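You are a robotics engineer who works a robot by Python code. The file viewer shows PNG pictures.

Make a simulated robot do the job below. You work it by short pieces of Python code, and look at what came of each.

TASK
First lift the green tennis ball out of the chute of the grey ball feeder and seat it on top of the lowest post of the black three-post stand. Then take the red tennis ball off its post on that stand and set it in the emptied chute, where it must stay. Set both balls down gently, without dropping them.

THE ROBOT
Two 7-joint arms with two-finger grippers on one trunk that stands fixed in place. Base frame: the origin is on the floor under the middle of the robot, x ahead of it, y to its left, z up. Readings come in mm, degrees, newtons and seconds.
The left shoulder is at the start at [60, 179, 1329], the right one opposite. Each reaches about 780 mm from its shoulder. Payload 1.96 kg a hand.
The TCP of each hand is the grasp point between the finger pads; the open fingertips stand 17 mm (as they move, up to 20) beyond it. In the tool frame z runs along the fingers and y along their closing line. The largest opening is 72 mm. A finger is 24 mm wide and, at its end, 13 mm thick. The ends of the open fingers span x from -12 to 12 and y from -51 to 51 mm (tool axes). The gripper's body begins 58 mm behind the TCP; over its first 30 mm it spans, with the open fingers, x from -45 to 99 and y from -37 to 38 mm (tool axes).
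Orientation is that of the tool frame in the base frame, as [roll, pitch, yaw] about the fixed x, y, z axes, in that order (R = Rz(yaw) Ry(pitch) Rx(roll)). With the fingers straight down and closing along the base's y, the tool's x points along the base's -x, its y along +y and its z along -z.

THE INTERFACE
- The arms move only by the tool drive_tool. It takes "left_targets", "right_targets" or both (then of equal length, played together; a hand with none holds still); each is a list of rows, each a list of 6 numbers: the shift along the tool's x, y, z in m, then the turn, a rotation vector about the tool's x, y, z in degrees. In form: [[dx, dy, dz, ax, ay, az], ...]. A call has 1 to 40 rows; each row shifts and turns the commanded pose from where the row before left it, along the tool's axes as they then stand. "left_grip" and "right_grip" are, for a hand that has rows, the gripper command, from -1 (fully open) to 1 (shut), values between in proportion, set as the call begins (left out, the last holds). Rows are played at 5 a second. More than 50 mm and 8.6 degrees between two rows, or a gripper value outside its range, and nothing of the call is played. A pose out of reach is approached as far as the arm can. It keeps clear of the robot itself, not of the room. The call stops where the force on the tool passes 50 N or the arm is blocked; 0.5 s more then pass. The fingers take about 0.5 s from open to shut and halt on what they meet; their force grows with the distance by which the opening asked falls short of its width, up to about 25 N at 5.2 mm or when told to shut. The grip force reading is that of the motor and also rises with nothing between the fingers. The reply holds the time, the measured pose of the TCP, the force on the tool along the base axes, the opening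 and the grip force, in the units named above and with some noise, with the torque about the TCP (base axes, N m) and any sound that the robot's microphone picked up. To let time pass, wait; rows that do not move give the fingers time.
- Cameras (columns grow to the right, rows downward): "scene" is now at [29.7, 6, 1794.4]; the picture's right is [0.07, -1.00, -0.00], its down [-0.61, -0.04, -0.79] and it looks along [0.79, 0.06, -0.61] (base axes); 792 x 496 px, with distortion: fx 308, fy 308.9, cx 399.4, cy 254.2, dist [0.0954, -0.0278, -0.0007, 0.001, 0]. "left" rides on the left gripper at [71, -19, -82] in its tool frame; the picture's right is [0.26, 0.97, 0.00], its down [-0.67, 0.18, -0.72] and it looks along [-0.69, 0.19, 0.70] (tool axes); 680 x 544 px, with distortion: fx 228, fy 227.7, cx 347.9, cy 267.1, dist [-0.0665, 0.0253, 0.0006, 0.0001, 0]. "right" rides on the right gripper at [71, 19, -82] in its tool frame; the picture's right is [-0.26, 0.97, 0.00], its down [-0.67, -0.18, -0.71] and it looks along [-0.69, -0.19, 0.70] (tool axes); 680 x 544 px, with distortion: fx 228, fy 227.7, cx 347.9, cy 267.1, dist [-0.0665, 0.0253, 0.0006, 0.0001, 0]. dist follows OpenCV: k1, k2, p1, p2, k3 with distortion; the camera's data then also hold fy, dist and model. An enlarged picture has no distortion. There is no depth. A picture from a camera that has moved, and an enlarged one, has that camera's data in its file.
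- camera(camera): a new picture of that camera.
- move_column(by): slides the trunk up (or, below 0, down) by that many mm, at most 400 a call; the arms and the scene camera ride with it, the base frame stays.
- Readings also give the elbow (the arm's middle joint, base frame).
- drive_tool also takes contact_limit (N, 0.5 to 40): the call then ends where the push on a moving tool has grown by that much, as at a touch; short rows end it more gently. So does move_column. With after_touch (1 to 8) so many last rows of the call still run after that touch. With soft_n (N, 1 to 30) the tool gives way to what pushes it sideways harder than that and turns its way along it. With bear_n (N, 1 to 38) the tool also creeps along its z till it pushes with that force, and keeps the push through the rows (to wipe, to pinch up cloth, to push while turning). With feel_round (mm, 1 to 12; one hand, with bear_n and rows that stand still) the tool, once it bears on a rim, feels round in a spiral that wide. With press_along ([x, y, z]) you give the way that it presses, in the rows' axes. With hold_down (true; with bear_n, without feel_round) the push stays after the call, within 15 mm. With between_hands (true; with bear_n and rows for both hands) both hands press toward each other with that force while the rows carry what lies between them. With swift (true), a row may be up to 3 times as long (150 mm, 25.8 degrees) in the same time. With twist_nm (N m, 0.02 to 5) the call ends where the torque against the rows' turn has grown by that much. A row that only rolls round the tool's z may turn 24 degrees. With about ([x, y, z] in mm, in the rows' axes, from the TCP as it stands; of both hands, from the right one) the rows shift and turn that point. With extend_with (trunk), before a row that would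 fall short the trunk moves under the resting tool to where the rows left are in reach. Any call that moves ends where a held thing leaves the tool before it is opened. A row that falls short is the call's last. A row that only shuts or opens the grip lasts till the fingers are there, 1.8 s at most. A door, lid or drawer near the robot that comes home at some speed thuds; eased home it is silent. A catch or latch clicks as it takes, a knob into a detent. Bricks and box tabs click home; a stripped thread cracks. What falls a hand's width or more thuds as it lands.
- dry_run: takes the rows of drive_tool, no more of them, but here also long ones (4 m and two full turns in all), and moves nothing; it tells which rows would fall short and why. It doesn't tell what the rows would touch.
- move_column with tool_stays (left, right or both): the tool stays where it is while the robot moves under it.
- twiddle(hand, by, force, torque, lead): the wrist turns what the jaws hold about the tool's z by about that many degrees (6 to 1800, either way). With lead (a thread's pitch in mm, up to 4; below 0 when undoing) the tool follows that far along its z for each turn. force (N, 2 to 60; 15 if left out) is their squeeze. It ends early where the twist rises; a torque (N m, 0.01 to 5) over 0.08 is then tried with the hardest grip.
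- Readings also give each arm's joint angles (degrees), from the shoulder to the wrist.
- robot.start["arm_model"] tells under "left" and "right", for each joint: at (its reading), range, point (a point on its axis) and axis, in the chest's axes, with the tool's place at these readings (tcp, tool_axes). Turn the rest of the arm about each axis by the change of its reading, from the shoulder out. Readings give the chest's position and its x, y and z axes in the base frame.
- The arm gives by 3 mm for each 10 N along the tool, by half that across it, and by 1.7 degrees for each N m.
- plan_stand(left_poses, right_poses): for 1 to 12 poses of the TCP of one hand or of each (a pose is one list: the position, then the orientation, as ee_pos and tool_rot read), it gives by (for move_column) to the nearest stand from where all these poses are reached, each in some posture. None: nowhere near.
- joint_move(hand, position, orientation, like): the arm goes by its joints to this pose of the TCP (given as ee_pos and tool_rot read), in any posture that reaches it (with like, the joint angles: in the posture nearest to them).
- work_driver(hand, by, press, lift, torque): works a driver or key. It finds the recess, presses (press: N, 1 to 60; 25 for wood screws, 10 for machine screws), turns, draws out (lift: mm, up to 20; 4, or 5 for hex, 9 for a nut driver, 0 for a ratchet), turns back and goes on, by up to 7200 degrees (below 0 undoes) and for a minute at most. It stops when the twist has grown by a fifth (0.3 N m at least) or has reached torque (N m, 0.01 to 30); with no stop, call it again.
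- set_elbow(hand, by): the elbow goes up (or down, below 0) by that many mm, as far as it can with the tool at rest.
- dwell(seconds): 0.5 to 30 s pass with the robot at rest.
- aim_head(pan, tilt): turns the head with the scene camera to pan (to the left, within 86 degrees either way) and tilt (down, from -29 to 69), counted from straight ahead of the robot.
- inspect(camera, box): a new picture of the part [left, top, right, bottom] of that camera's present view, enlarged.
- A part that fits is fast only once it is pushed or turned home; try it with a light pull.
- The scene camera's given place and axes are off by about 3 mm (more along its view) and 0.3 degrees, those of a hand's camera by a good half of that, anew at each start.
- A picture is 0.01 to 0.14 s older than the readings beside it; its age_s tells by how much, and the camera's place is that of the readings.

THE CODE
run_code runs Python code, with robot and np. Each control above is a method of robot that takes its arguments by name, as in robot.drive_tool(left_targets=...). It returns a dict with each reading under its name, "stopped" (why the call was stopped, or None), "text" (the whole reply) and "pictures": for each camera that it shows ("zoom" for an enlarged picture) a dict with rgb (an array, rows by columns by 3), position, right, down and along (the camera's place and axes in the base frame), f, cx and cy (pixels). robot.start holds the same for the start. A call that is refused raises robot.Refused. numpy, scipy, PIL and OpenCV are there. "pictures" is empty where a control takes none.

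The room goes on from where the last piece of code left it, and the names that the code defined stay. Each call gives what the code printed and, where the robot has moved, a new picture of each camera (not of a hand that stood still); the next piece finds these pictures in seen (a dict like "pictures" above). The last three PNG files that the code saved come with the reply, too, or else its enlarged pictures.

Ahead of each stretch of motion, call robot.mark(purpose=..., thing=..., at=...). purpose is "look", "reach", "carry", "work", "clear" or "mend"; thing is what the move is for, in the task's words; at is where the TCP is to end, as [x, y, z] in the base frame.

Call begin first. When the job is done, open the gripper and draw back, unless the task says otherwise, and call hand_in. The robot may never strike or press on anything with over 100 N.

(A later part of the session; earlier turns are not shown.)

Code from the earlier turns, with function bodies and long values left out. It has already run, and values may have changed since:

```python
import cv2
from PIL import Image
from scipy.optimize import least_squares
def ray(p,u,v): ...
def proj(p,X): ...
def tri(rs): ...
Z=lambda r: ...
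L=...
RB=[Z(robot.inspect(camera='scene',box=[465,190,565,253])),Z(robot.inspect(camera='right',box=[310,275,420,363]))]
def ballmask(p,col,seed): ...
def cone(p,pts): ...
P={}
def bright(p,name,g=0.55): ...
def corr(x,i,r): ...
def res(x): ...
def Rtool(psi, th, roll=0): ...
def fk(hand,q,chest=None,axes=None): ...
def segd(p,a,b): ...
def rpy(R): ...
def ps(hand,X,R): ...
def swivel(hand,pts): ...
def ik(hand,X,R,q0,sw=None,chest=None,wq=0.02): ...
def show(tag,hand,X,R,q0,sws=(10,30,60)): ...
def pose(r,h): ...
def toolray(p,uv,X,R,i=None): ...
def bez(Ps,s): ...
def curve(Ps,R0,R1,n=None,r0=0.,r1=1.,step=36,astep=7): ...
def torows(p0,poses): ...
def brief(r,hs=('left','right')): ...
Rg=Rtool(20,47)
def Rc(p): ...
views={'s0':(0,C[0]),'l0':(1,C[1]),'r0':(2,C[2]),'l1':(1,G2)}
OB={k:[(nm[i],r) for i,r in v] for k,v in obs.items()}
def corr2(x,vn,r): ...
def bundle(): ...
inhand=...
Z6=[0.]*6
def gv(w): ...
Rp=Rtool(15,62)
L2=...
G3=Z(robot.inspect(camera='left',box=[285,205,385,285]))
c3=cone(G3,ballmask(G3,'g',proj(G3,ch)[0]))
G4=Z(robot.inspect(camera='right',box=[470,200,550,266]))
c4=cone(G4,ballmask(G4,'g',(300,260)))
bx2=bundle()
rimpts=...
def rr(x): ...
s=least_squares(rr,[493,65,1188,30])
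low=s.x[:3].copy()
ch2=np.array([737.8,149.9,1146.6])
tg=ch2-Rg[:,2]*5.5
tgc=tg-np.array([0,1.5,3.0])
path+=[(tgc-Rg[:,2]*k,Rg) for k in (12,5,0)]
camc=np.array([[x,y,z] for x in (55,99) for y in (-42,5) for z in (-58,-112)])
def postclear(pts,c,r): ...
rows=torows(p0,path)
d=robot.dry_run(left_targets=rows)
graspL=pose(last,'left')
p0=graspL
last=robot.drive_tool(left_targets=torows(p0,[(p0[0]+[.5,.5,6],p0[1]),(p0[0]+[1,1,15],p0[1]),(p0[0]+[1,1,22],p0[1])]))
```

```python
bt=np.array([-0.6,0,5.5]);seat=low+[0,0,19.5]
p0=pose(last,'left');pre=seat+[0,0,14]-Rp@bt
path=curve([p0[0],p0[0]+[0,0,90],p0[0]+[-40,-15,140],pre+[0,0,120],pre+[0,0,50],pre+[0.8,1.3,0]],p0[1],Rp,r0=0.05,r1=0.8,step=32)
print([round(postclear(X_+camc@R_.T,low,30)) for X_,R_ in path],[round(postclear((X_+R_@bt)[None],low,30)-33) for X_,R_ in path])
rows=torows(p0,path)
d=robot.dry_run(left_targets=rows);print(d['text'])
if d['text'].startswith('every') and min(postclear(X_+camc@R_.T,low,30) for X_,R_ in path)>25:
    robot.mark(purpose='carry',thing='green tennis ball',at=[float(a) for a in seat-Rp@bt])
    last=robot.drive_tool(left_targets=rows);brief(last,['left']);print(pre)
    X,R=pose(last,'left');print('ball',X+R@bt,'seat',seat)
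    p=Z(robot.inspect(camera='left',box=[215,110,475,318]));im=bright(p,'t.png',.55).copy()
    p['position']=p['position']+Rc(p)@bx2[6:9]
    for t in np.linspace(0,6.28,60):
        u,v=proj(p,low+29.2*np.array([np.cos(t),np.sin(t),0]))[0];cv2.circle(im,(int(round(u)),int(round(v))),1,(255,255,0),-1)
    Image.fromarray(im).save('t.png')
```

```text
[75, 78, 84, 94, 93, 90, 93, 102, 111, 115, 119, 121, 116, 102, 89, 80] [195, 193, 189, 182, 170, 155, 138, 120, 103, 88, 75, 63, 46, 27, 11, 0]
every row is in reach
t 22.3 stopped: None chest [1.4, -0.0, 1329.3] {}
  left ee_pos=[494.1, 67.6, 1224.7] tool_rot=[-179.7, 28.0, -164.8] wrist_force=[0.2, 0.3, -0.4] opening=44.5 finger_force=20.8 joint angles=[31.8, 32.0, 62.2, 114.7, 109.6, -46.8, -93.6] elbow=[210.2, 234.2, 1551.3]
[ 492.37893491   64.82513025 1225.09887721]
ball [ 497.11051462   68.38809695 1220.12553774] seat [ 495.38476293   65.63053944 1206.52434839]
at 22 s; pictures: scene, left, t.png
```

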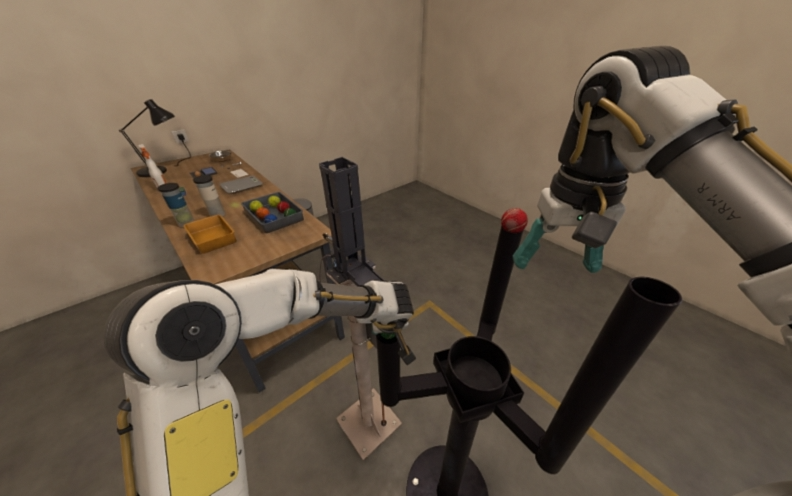

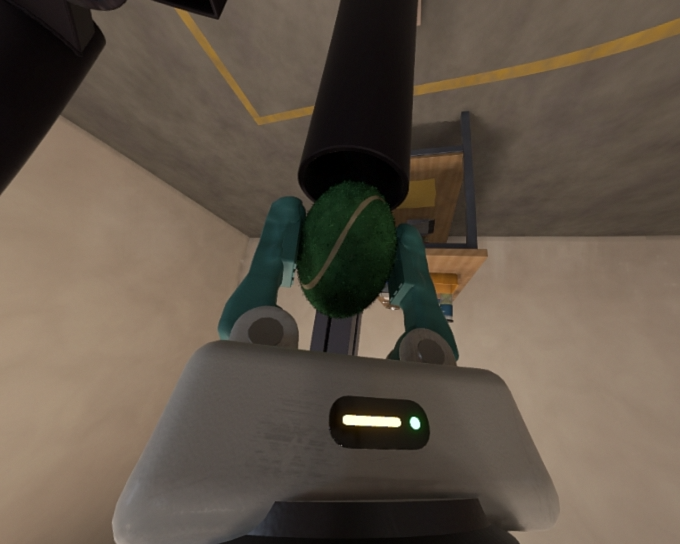

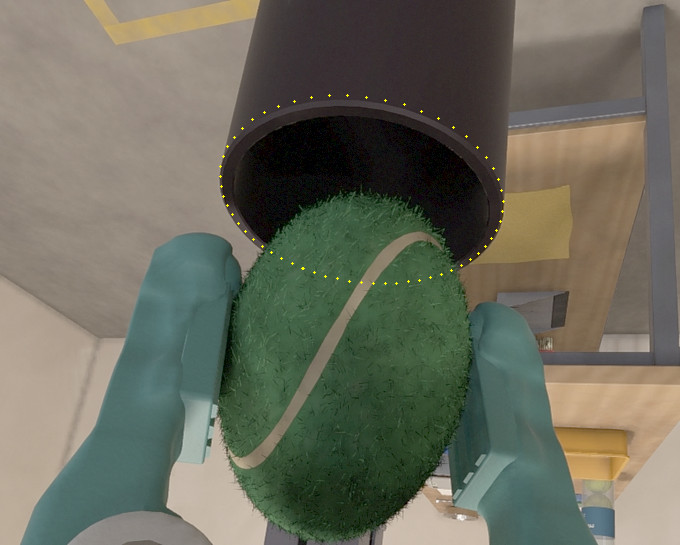

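```python
p0=pose(last,'left')
way=[[-1.3,-1.3,-4],[-2.5,-2.5,-8],[-2.5,-2.5,-10.5],[-2.5,-2.5,-12.5],[-2.5,-2.5,-14],[-2.5,-2.5,-15],[-2.5,-2.5,-16],[-2.5,-2.5,-17]]
last=robot.drive_tool(left_targets=torows(p0,[(p0[0]+w,p0[1]) for w in way]),contact_limit=2.0);print(last['text'])
X,R=pose(last,'left');print('ball',X+R@bt,'seat',seat)
p=Z(robot.inspect(camera='left',box=[215,130,475,338]));im=bright(p,'t.png',.55)
p=Z(robot.inspect(camera='right',box=[440,105,560,201]));im=bright(p,'t2.png',.55)
```

```text
t: 24.8
left_ee_pos: [489.9, 63.1, 1209.0]
left_tool_rot: [-179.7, 28.0, -164.8]
left_wrist_force: [0.6, -1.0, -1.1]
left_torque: [0.01, 0.05, 0.0]
left_opening: 44.5
left_finger_force: 21.7
left_joint angles: [29.2, 33.7, 59.8, 115.3, 106.3, -46.0, -90.0]
left_elbow: [219.8, 233.4, 1545.1]
right_ee_pos: [363.4, -176.5, 1542.8]
right_tool_rot: [180.0, 0.0, 179.8]
right_wrist_force: [0.3, 0.3, 0.1]
right_torque: [0.0, 0.0, 0.02]
right_opening: 71.9
right_finger_force: 0.0
right_joint angles: [78.2, 29.4, 116.5, 75.9, 151.0, -115.1, -151.6]
right_elbow: [112.7, -288.6, 1569.5]
left joints allow a turn about the tool's z of: [80.0, -300.0]
trunk travel left (down, up): [-874.0, 116.0]
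chest position: [1.4, -0.0, 1329.3]
chest axes: [[1.0, 0.0, -0.0016], [0.0, 1.0, 0.0004], [0.0016, -0.0004, 1.0]]
head pan, tilt: [4.1, 37.5]
stopped in row 8 (left hand): the force on the tool changed by as much as was asked; the commanded pose now lies on the row's line, as far along as the tool got
ball [ 492.91051462   63.88809695 1204.42553774] seat [ 495.38476293   65.63053944 1206.52434839]
at 25 s; pictures: scene, left, t.png, t2.png
```

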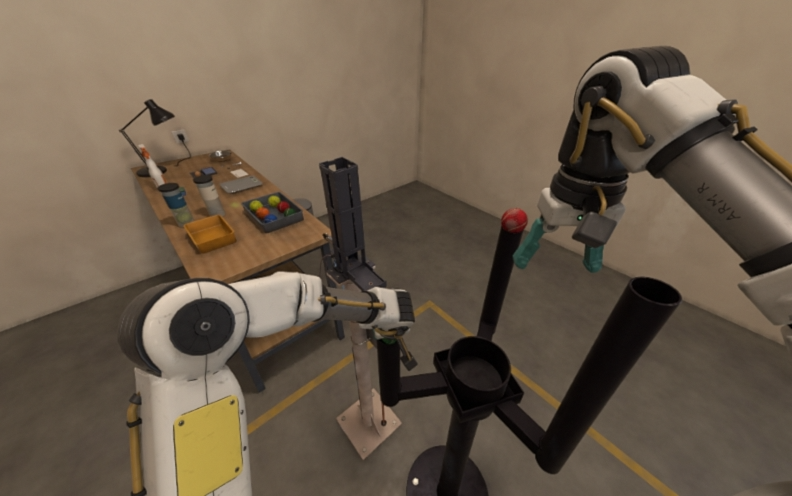

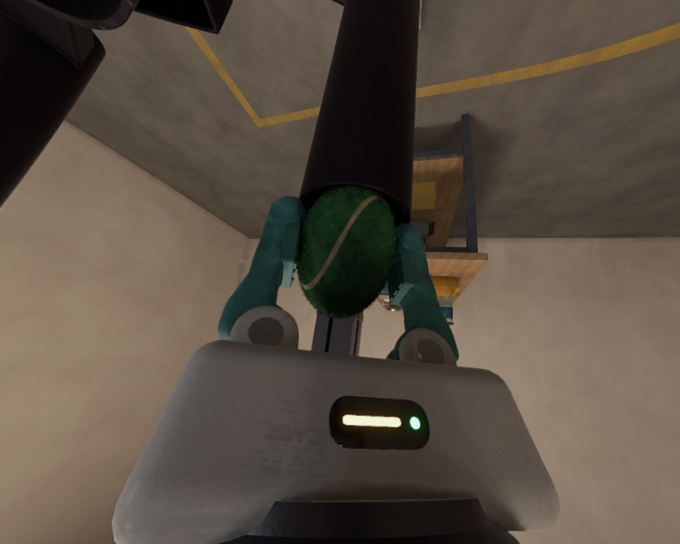

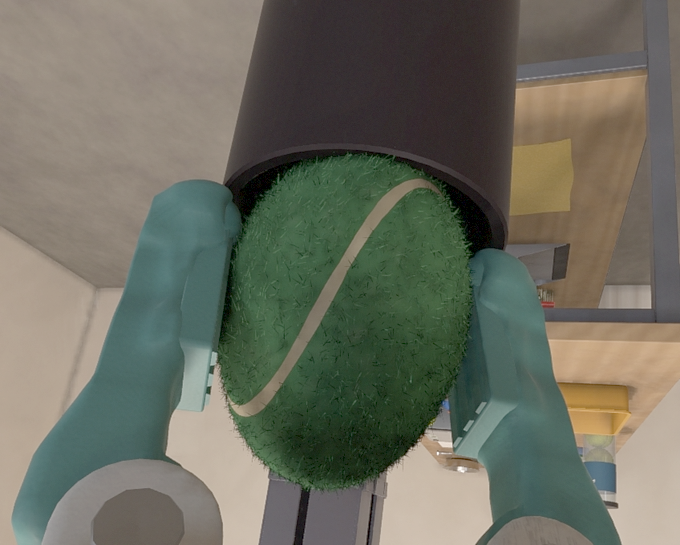

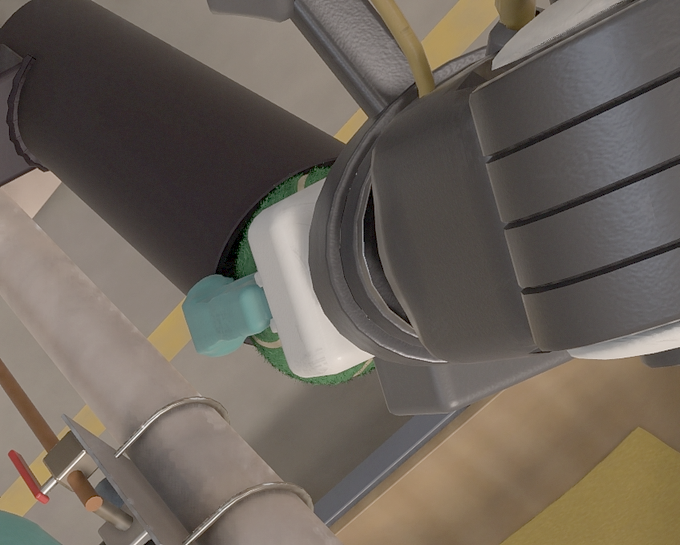

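```python
robot.mark(purpose='clear',thing='green tennis ball',at=[float(a) for a in last['left_ee_pos']])
last=robot.drive_tool(left_targets=[Z6]*4,left_grip=-1);print(last['text'])
_=inhand('left','g',last)
```

```text
t: 26.1
left_ee_pos: [490.5, 63.6, 1208.5]
left_tool_rot: [-179.9, 28.0, -164.7]
left_wrist_force: [0.1, 0.3, -0.1]
left_mean force: [0.26, -0.1, -0.07]
left_torque: [-0.02, 0.01, -0.01]
left_opening: 71.9
left_finger_force: 0.1
left_joint angles: [29.1, 33.8, 59.8, 115.2, 106.4, -46.2, -90.1]
left_elbow: [219.8, 233.4, 1545.1]
right_ee_pos: [363.4, -176.5, 1542.8]
right_tool_rot: [180.0, 0.0, 179.8]
right_wrist_force: [0.6, -0.3, -0.9]
right_mean force: [-0.01, 0.07, 0.07]
right_torque: [-0.01, 0.03, -0.02]
right_opening: 71.9
right_finger_force: 0.0
right_joint angles: [78.3, 29.4, 116.5, 75.9, 151.0, -115.1, -151.6]
right_elbow: [112.7, -288.6, 1569.5]
left joints allow a turn about the tool's z of: [80.0, -300.0]
trunk travel left (down, up): [-874.0, 116.0]
chest position: [1.4, -0.0, 1329.3]
chest axes: [[1.0, 0.0, -0.0016], [0.0, 1.0, 0.0004], [0.0016, -0.0004, 1.0]]
head pan, tilt: [4.1, 37.5]
ball [ 486.6   64.7 1199.3] in tool [7.4 2.1 6.4] fit 22.38
at 26 s; pictures: scene, left, t.png
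```

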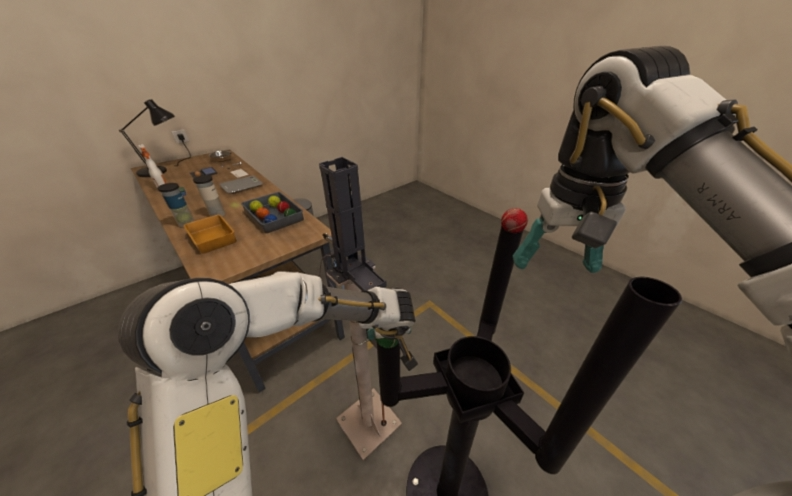

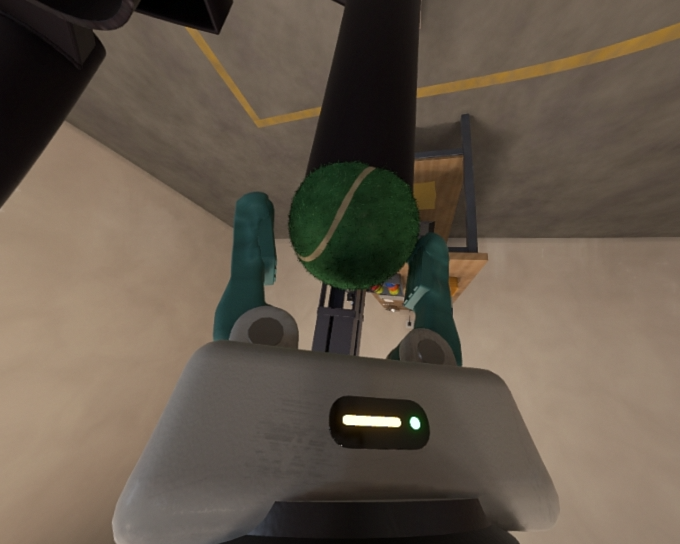

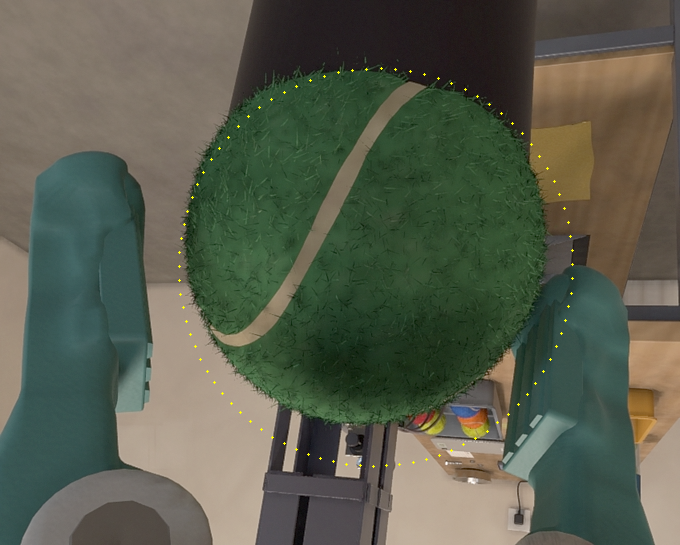

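```python
def ballmask(p,col,seed):
    im=cv2.GaussianBlur(p['rgb'].astype(float),(0,0),1.0)
    r,g,b=im[...,0],im[...,1],im[...,2]
    m=(g>r*1.08)&(g>b*1.4) if col=='g' else (r>g*1.55)&(r>b*1.4)&(r>25)
    m=cv2.morphologyEx(m.astype(np.uint8),cv2.MORPH_OPEN,np.ones((3,3)))
    m=cv2.morphologyEx(m,cv2.MORPH_CLOSE,cv2.getStructuringElement(cv2.MORPH_ELLIPSE,(31,31)))
    cs,_=cv2.findContours(m,cv2.RETR_EXTERNAL,cv2.CHAIN_APPROX_NONE)
    return max(cs,key=cv2.contourArea)[:,0].astype(float)
B,_=inhand('left','g',last)
p=Z(robot.inspect(camera='scene',box=[350,310,430,360]));im=bright(p,'t2.png',.55)
p=Z(robot.inspect(camera='right',box=[455,115,535,179]));im=bright(p,'t3.png',.55)
# red post rim height
def rr2(x):
    o_=[]
    for vn,p,pts in [('s0',RB[0],[(299,285),(330,321),(400,341),(440,336),(468,315)]),('r0',RB[1],[(247,272),(280,245),(320,237),(365,246),(393,271)])]:
        for uv in pts:
            o,d=corr2(bx2,vn,ray(p,*uv));q=o+d*(x[0]-o[2])/d[2];o_.append(np.linalg.norm(q[:2]-P['red'][:2])-29.2)
    return o_
s=least_squares(rr2,[1335]);print('red over rim',P['red'][2]-s.x,np.round(s.fun,1),'green over rim',B[2]-low[2])
```

```text
ball [ 493.8   65.8 1190.9] in tool [ 5.   1.3 17.3] fit 1.51
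red over rim [20.83221106] [-1.1 -0.   1.1  0.4 -0.1 -0.1 -0.6 -0.  -0.8  0.3] green over rim 3.8864758777699535
at 26 s; pictures: t.png, t2.png, t3.png
```

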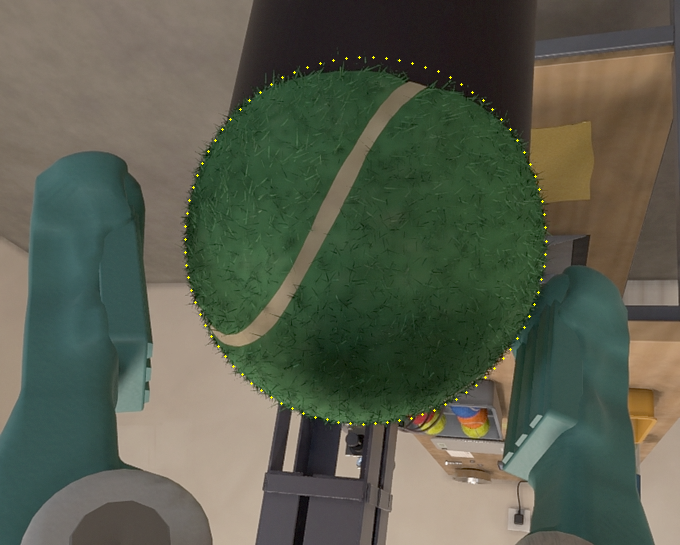

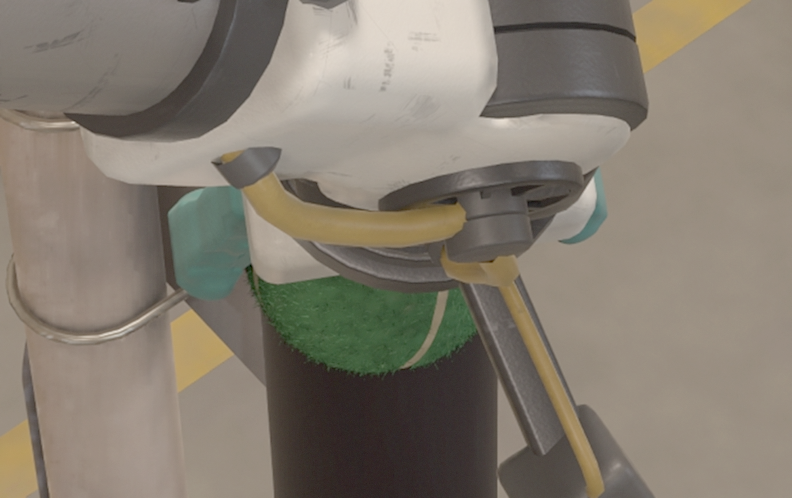

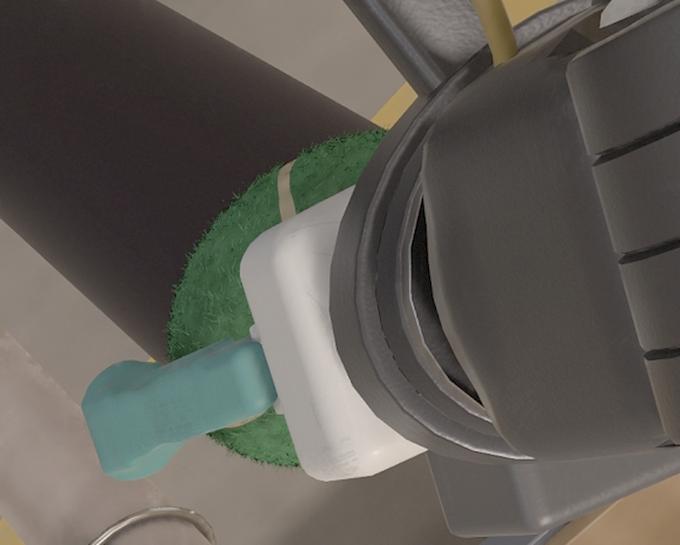

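```python
for s_ in (1,3,6):
    last=robot.dwell(seconds=s_);print(last['t'],last['stopped']);B,_=inhand('left','g',last)
```

```text
27.1 None
ball [ 493.1   65.4 1191.4] in tool [ 5.4  1.  16.5] fit 1.4
30.1 None
ball [ 493.1   65.3 1191.4] in tool [ 5.5  0.9 16.5] fit 1.28
36.1 None
ball [ 493.1   65.4 1191.4] in tool [ 5.4  1.  16.5] fit 1.43
at 36 s; pictures: scene, t.png
```

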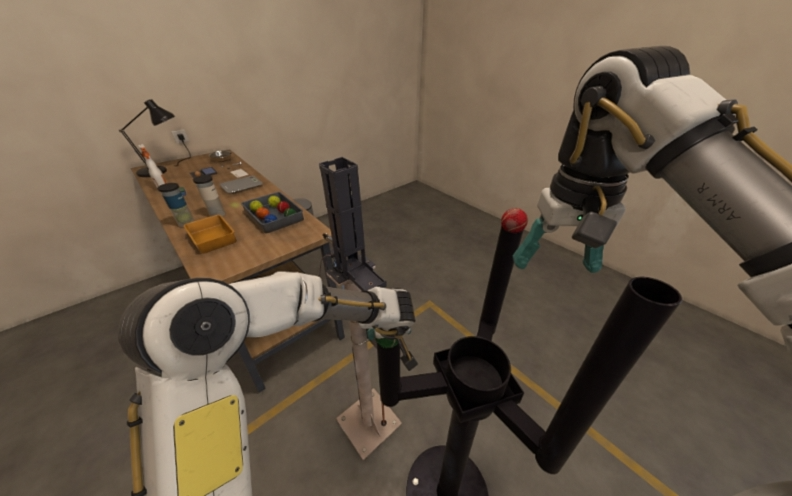

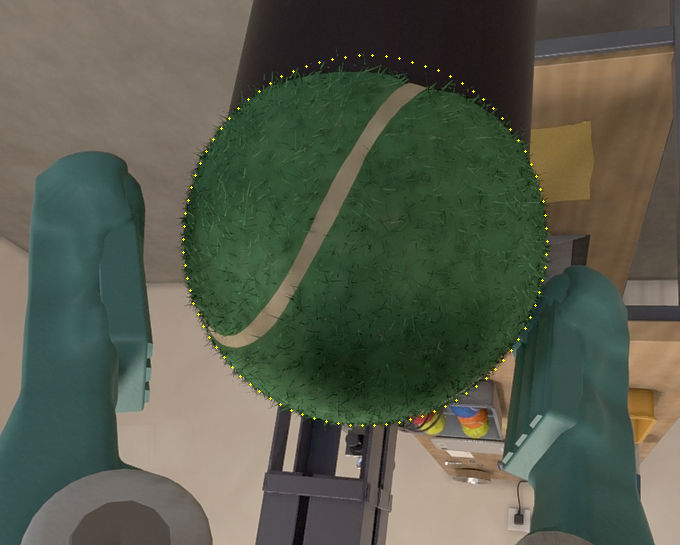

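```python
X,R=pose(last,'left')
robot.mark(purpose='mend',thing='green tennis ball',at=[float(a) for a in X+R@[4,.8,5.5]])
last=robot.drive_tool(left_targets=[[.002,.0004,.00275,0,0,0]]*2);brief(last,['left'])
B,_=inhand('left','g',last,save='t0.png')
X,R=pose(last,'left');b=R.T@(B-X)
if abs(b[0]-1)<2.5 and abs(b[1])<2 and b[2]<13.5:
    last=robot.drive_tool(left_targets=[Z6]*5,left_grip=gv(44));print(last['text'])
    B,_=inhand('left','g',last)
```

```text
t 36.9 stopped: None chest [1.5, -0.0, 1329.3] {}
  left ee_pos=[487.8, 63.4, 1204.0] tool_rot=[-179.9, 28.0, -164.7] wrist_force=[0.1, 0.3, 0.4] opening=71.9 finger_force=0.0 joint angles=[28.5, 34.3, 58.9, 115.9, 105.0, -45.6, -88.6] elbow=[222.4, 236.8, 1542.1]
ball [ 493.    66.9 1192. ] in tool [ 0.4  2.  13.4] fit 1.75
t: 38.4
left_ee_pos: [488.2, 64.3, 1202.2]
left_tool_rot: [-180.0, 28.0, -164.7]
left_wrist_force: [-0.5, 2.3, 0.8]
left_mean force: [-0.27, 1.57, 0.97]
left_torque: [0.07, 0.02, 0.08]
left_opening: 56.2
left_finger_force: 24.9
left_joint angles: [28.6, 34.1, 58.9, 116.0, 105.2, -45.8, -88.7]
left_elbow: [220.7, 229.3, 1540.7]
right_ee_pos: [363.2, -175.8, 1542.9]
right_tool_rot: [180.0, 0.0, 179.8]
right_wrist_force: [-0.3, 0.5, -0.5]
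right_mean force: [0.3, -0.3, -0.14]
right_torque: [0.02, -0.02, 0.0]
right_opening: 71.9
right_finger_force: 0.0
right_joint angles: [78.2, 29.4, 116.4, 75.9, 151.0, -115.1, -151.7]
right_elbow: [112.7, -288.6, 1569.5]
left joints allow a turn about the tool's z of: [80.0, -300.0]
trunk travel left (down, up): [-874.0, 116.0]
chest position: [1.0, 0.6, 1329.0]
chest axes: [[1.0, 0.0, -0.0013], [0.0, 1.0, -0.0001], [0.0013, 0.0001, 1.0]]
head pan, tilt: [4.1, 37.5]
ball [ 503.2   71.5 1187.1] in tool [-7.4  3.  21.1] fit 5.27
at 38 s; pictures: scene, left, t0.png, t.png
```

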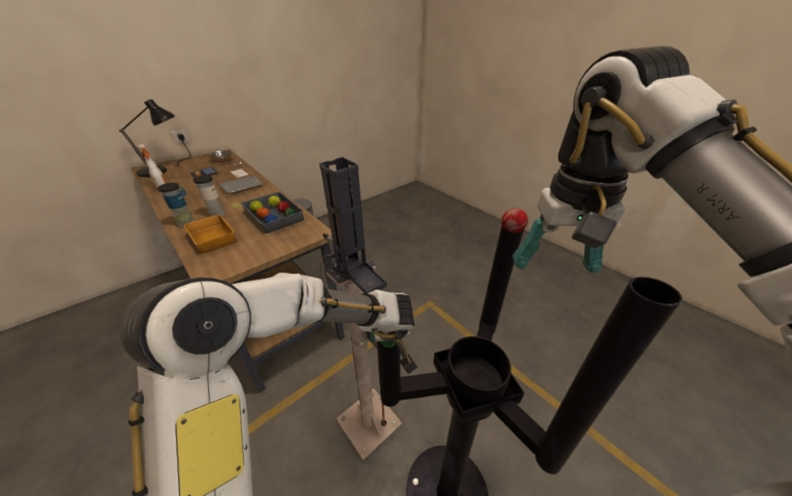

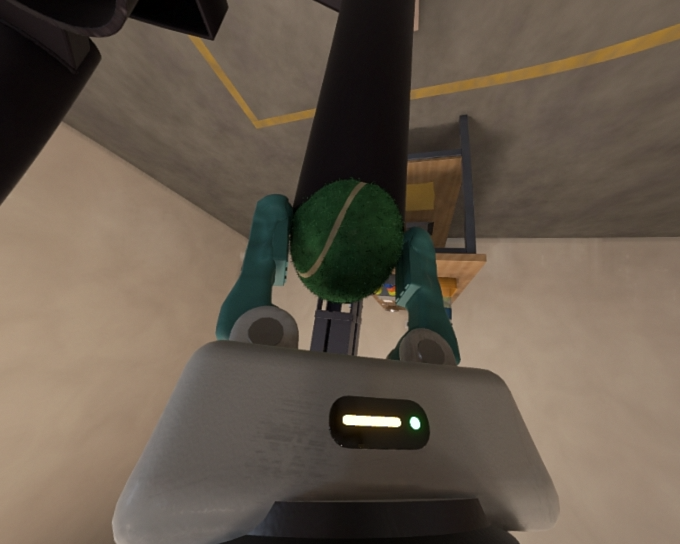

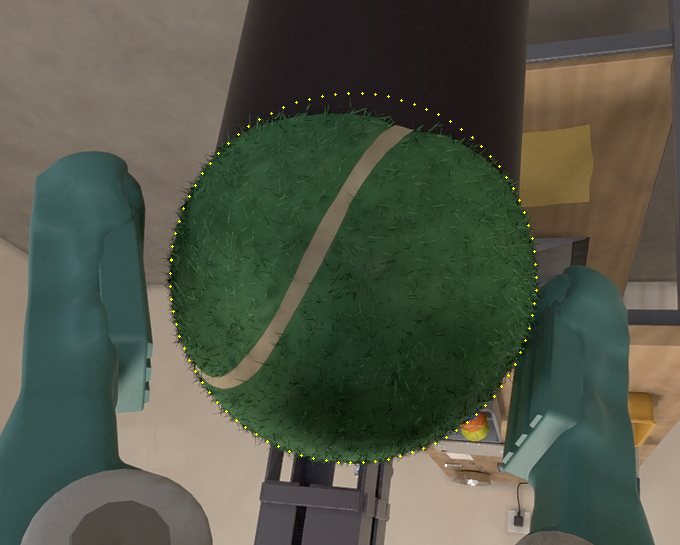

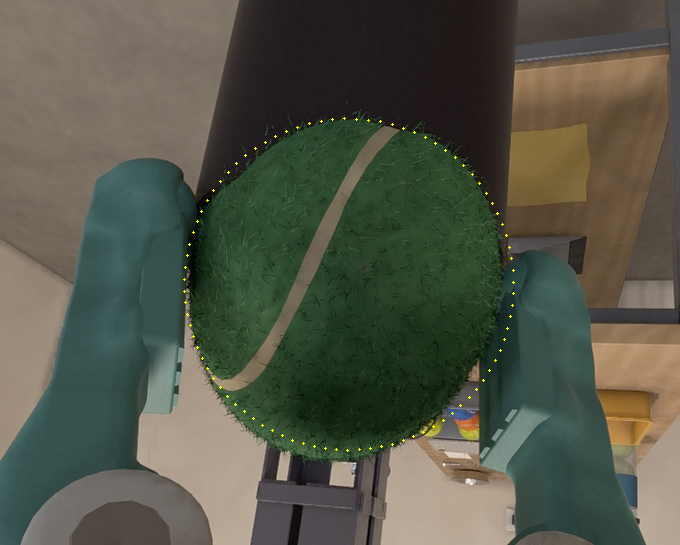

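```python
def up(r,h,mm,n,**k):
    X,R=pose(r,h);d=R.T@np.array([0,0,mm/n/1000]);return robot.drive_tool(**{h+'_targets':[[float(a) for a in d]+[0,0,0]]*n},**k)
robot.mark(purpose='mend',thing='green tennis ball',at=[488,64,1221])
last=up(last,'left',7,7,contact_limit=30);print(last['text'])
B,_=inhand('left','g',last)
```

```text
t: 41.5
left_ee_pos: [487.9, 64.7, 1208.9]
left_tool_rot: [-179.8, 27.9, -164.8]
left_wrist_force: [0.0, 0.8, -0.8]
left_torque: [-0.05, -0.01, 0.01]
left_opening: 48.6
left_finger_force: 13.4
left_joint angles: [29.8, 33.2, 60.1, 116.0, 106.7, -45.9, -90.1]
left_elbow: [216.7, 233.4, 1543.9]
right_ee_pos: [363.4, -176.5, 1542.8]
right_tool_rot: [180.0, 0.0, 179.8]
right_wrist_force: [-0.3, -0.6, -0.1]
right_torque: [0.03, 0.0, -0.03]
right_opening: 71.9
right_finger_force: 0.0
right_joint angles: [78.3, 29.4, 116.5, 75.9, 151.0, -115.1, -151.6]
right_elbow: [114.9, -288.1, 1571.0]
left joints allow a turn about the tool's z of: [80.0, -300.0]
trunk travel left (down, up): [-874.0, 116.0]
chest position: [1.7, -0.9, 1328.6]
chest axes: [[1.0, 0.0, -0.0016], [0.0, 1.0, 0.0004], [0.0016, -0.0004, 1.0]]
head pan, tilt: [4.1, 37.5]
ball [ 507.8   75.3 1188.2] in tool [-9.7  5.1 28.6] fit 11.71
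at 42 s; pictures: scene, left, t.png
```

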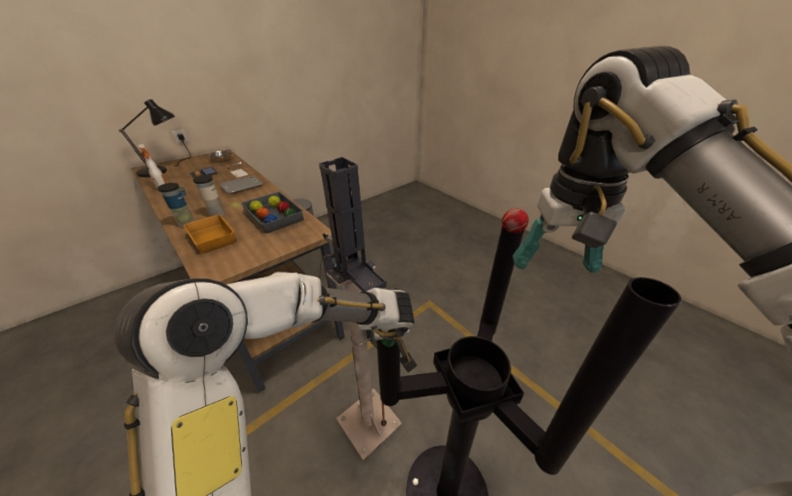

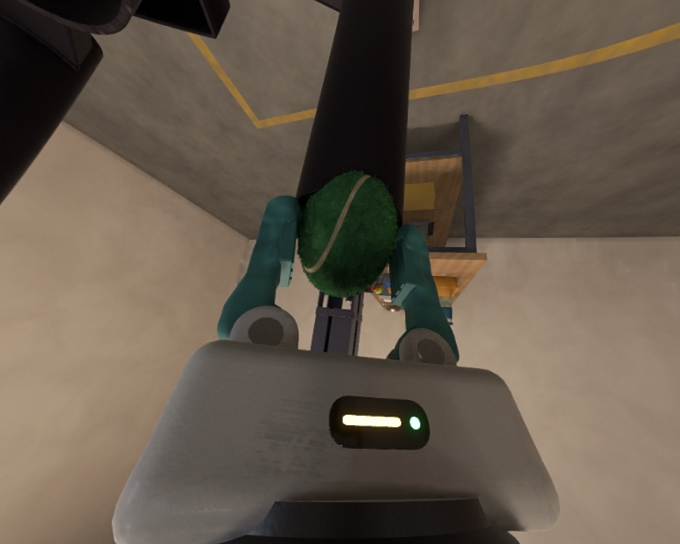

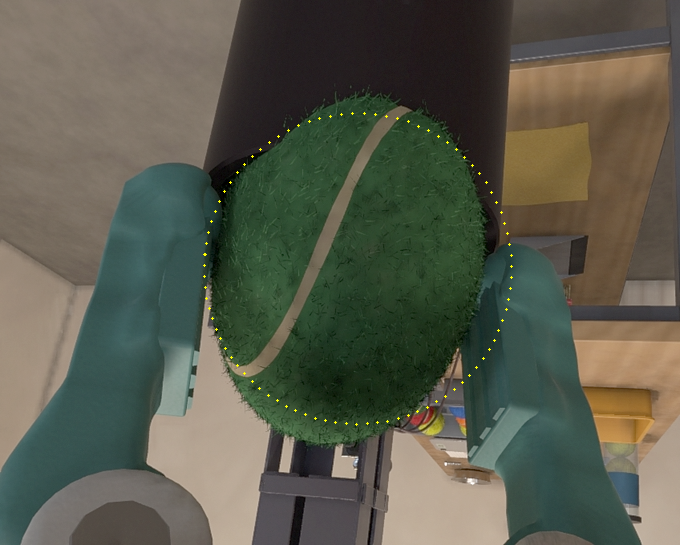

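```python
X,R=pose(last,'left')
last=robot.drive_tool(left_targets=torows((X,R),[(X+np.array([.8,-.8,14])*k,R) for k in (.1,.28,.5,.72,.9,1)]),contact_limit=15);brief(last,['left'])
B,p=inhand('left','g',last)
def ellfit(h,col,r,p,a=33.1):
    X,R=pose(r,h);m=ballmask(p,col,None);D=np.array([ray(p,u,v)[1] for u,v in m])@R;o=R.T@(p['position']-X)
    def f(x):
        s=np.array([a,x[3],a]);oo=(o-x[:3])/s;dd=D/s;dd/=np.linalg.norm(dd,axis=1)[:,None]
        return (np.linalg.norm(np.cross(dd,oo),axis=1)-1)*a
    s=least_squares(f,[0,0,10,26],loss='cauchy',f_scale=.4);print('ellipsoid in tool',s.x.round(1),'world',(X+R@s.x[:3]).round(1),'res',np.median(abs(s.fun)).round(2));return s.x
_=ellfit('left','g',last,p)
```

```text
t 43.1 stopped: None chest [1.7, -0.9, 1328.6] {}
  left ee_pos=[487.9, 62.1, 1223.2] tool_rot=[-179.8, 27.9, -164.8] wrist_force=[0.3, -0.7, -1.3] opening=48.7 finger_force=14.3 joint angles=[31.1, 32.0, 62.3, 114.9, 109.7, -47.3, -92.9] elbow=[209.3, 233.9, 1548.1]
ball [ 508.    69.4 1197. ] in tool [-6.6  1.8 33.1] fit 11.62
ellipsoid in tool [ 1.8 -2.4 12.7 24. ] world [ 492.7   60.9 1211.1] res 0.36
at 43 s; pictures: scene, left, t.png
```

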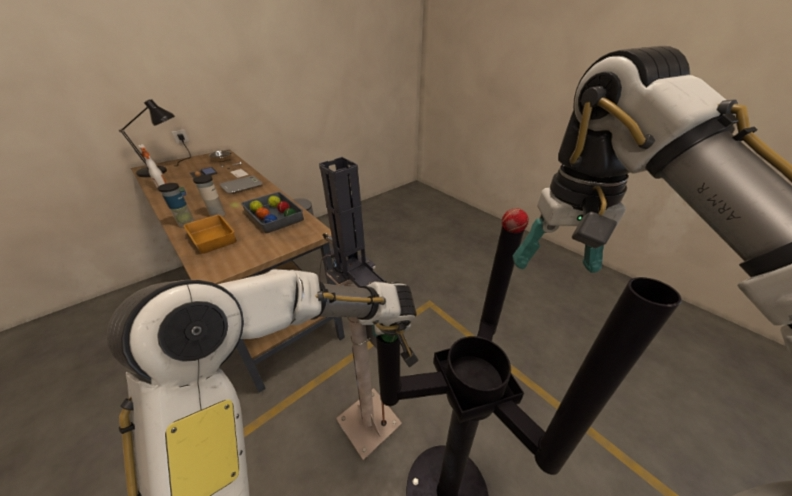

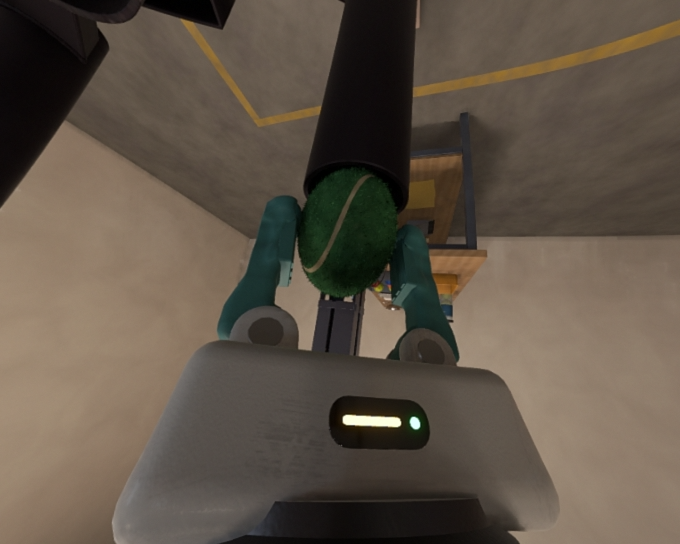

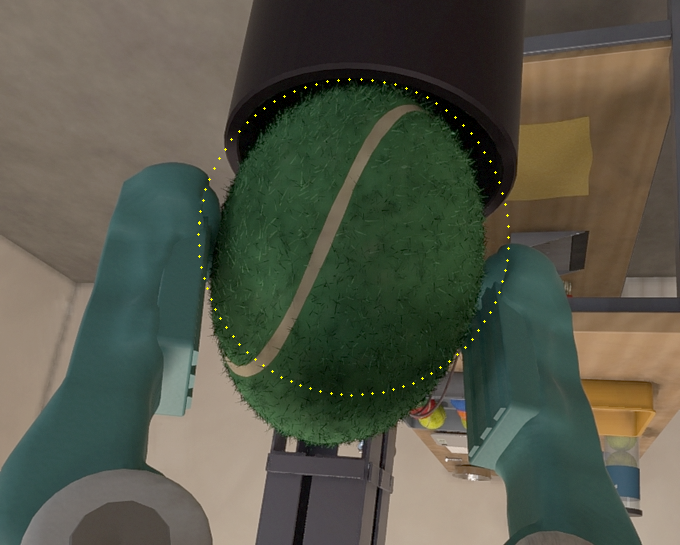

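```python
X,R=pose(last,'left')
for i,w_ in enumerate((47.1,50.2,53.3)):
    rows=(torows((X,R),[(X+np.array([.8,2.0,-1]),R)]) if i==0 else [Z6])+[Z6]*2
    last=robot.drive_tool(left_targets=rows,left_grip=gv(w_));print(w_,last['t'],last['stopped'],last['left_opening'],last['left_finger_force'],last['left_ee_pos'],last.get('left_mean force'))
    p=Z(robot.inspect(camera='left',box=[225,140,465,332]));e=ellfit('left','g',last,p)
    if last['left_finger_force']<2.5: break
```

```text
47.1 44.5 None 50.0 6.4 [489.0, 63.9, 1221.6] [-0.13, 0.66, -0.29]
ellipsoid in tool [ 5.6  0.4 28.4 29.5] world [ 497.1   66.3 1193.9] res 0.29
50.2 46.1 None 51.8 11.7 [489.3, 64.0, 1221.1] [0.33, 0.97, -0.2]
ellipsoid in tool [ 5.4  1.  27.  29.7] world [ 496.8   66.9 1194.7] res 0.36
53.3 47.1 None 53.5 1.0 [486.9, 63.5, 1222.3] [0.51, 1.43, -0.82]
ellipsoid in tool [ 2.4 -0.8 27.7 30.5] world [ 497.6   65.5 1196.7] res 0.32
at 47 s; pictures: scene, left, 112_zoom.png, 114_zoom.png, 116_zoom.png
```

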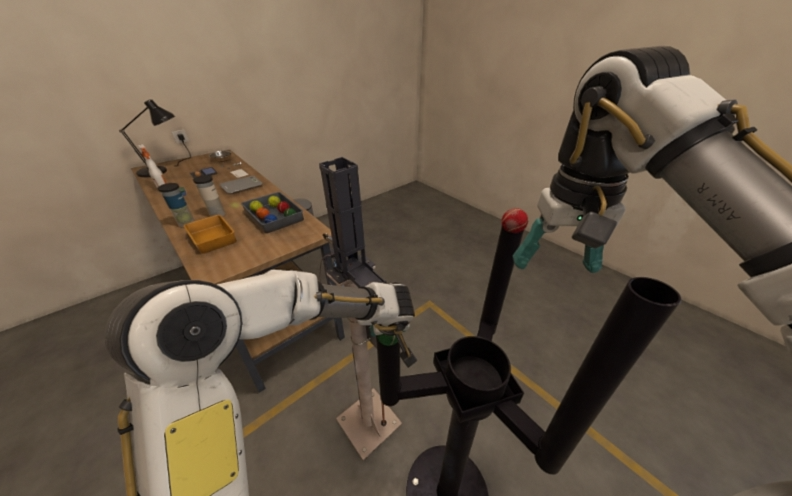

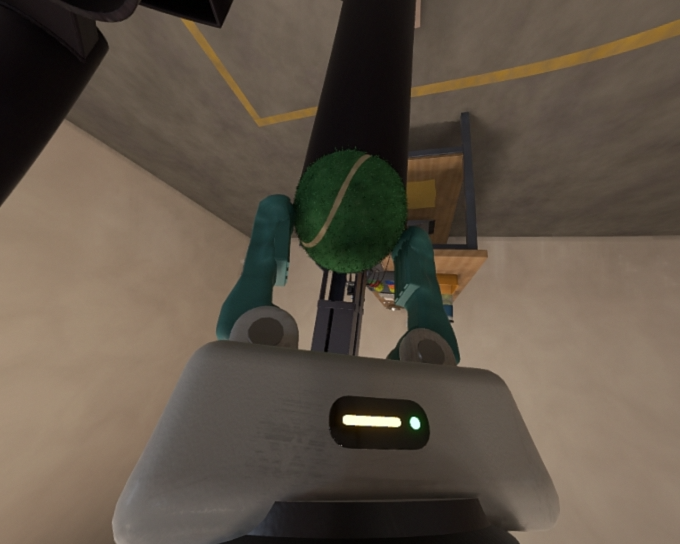

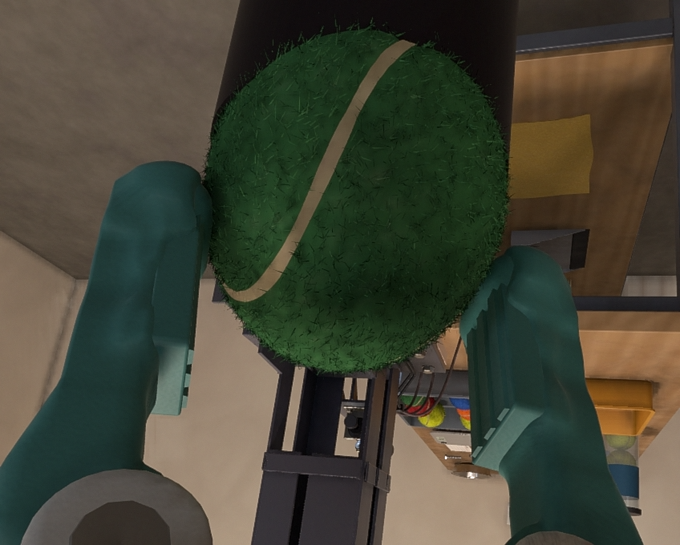

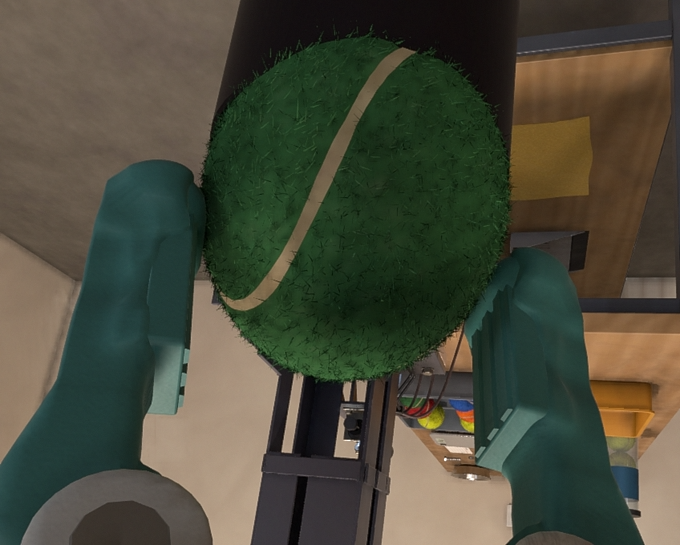

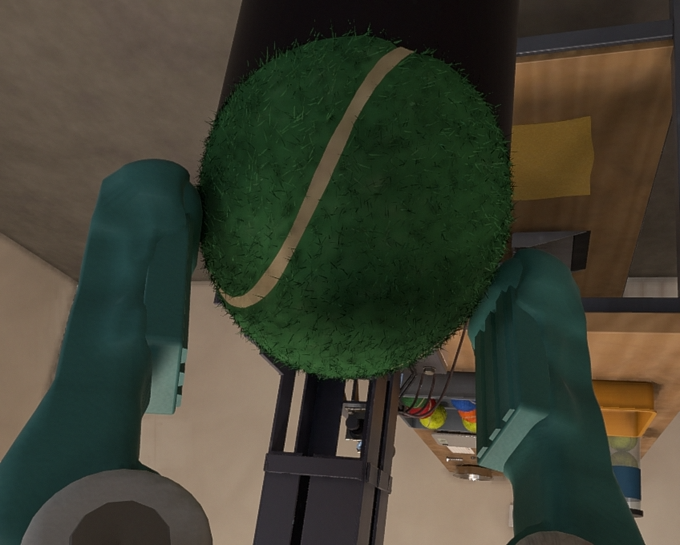

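```python
X,R=pose(last,'left')
tg=np.array([494.6,65.6,1196.5])-R@[0,0,8]
robot.mark(purpose='mend',thing='green tennis ball',at=[float(a) for a in tg])
last=robot.drive_tool(left_targets=[Z6]+torows((X,R),[(X+(tg-X)*k,R) for k in (.05,.3,.6,.85,1)]),left_grip=-1);brief(last,['left'])
B,p=inhand('left','g',last);print('over rim',B[2]-low[2])
```

```text
t 49.4 stopped: None chest [3.0, -0.5, 1329.3] {}
  left ee_pos=[493.9, 63.9, 1204.0] tool_rot=[-179.8, 27.9, -165.1] wrist_force=[-0.2, 0.2, -0.1] opening=71.6 finger_force=0.4 joint angles=[28.8, 34.8, 58.9, 114.6, 105.5, -46.0, -90.2] elbow=[221.1, 234.5, 1542.0]
ball [ 496.1   66.  1199.3] in tool [-0.1  1.5  5.4] fit 1.85
over rim 12.228368678322568
at 49 s; pictures: scene, left, t.png
```

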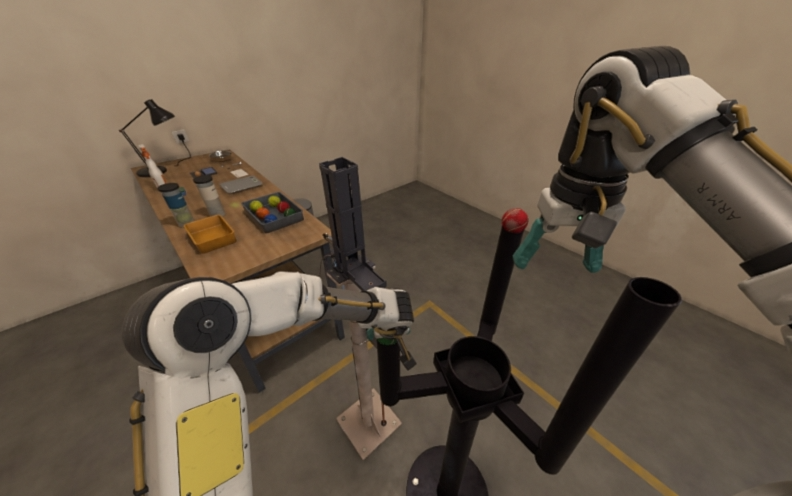

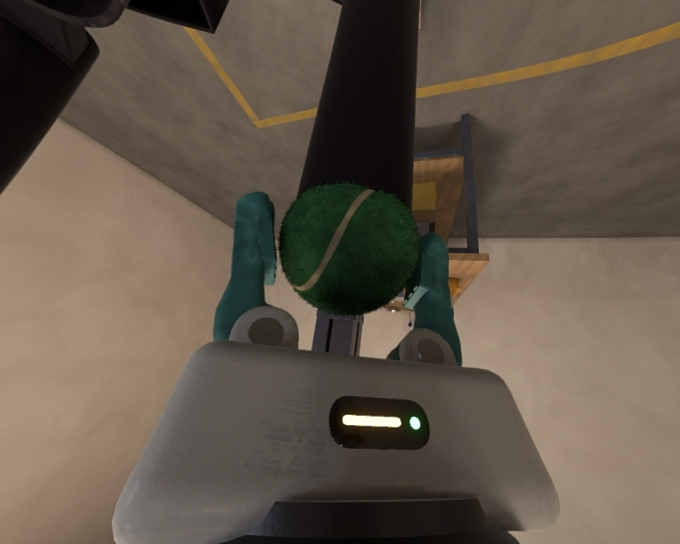

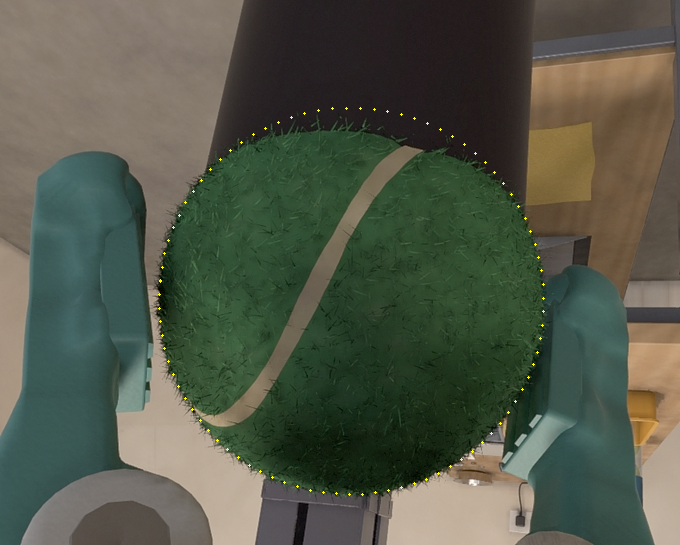

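```python
def state(h,col,save='t.png'):
    print(last['t'],last['stopped'],'open',last[h+'_opening'],'F',last[h+'_finger_force'],last[h+'_ee_pos'],last.get(h+'_mean force'),last[h+'_wrist_force'])
    p=Z(robot.inspect(camera=h,box=[225,140,465,332]));e=ellfit(h,col,last,p);m=ballmask(p,col,None)
    print('  rear edge px',np.sort(m[:,1])[-60:].mean().round(1));bright(p,save,.6);return e
last=robot.drive_tool(left_targets=[[0,.001,0,0,0,0]]+[Z6]*3,left_grip=gv(59));state('left','g','t0.png')
last=up(last,'left',4,4);state('left','g','t1.png')
```

```text
51.6 stopped in row 4 (left hand): the held thing left the tool; the commanded pose is now the measured one open 56.6 F 15.8 [494.6, 66.1, 1204.7] [-0.65, 0.62, 0.39] [-0.3, 1.1, 1.5]
ellipsoid in tool [-3.6  0.8  7.6 31.1] world [ 500.9   68.6 1199.7] res 0.8
  rear edge px 491.3
52.5 stopped in row 3 (left hand): the held thing left the tool; the commanded pose is now the measured one open 60.8 F 1.6 [493.7, 65.9, 1206.6] None [-1.5, 0.7, -0.1]
ellipsoid in tool [-1.7 -0.1  8.7 32.3] world [ 499.1   67.2 1199.7] res 0.46
  rear edge px 476.8
at 53 s; pictures: scene, left, t0.png, t1.png
```

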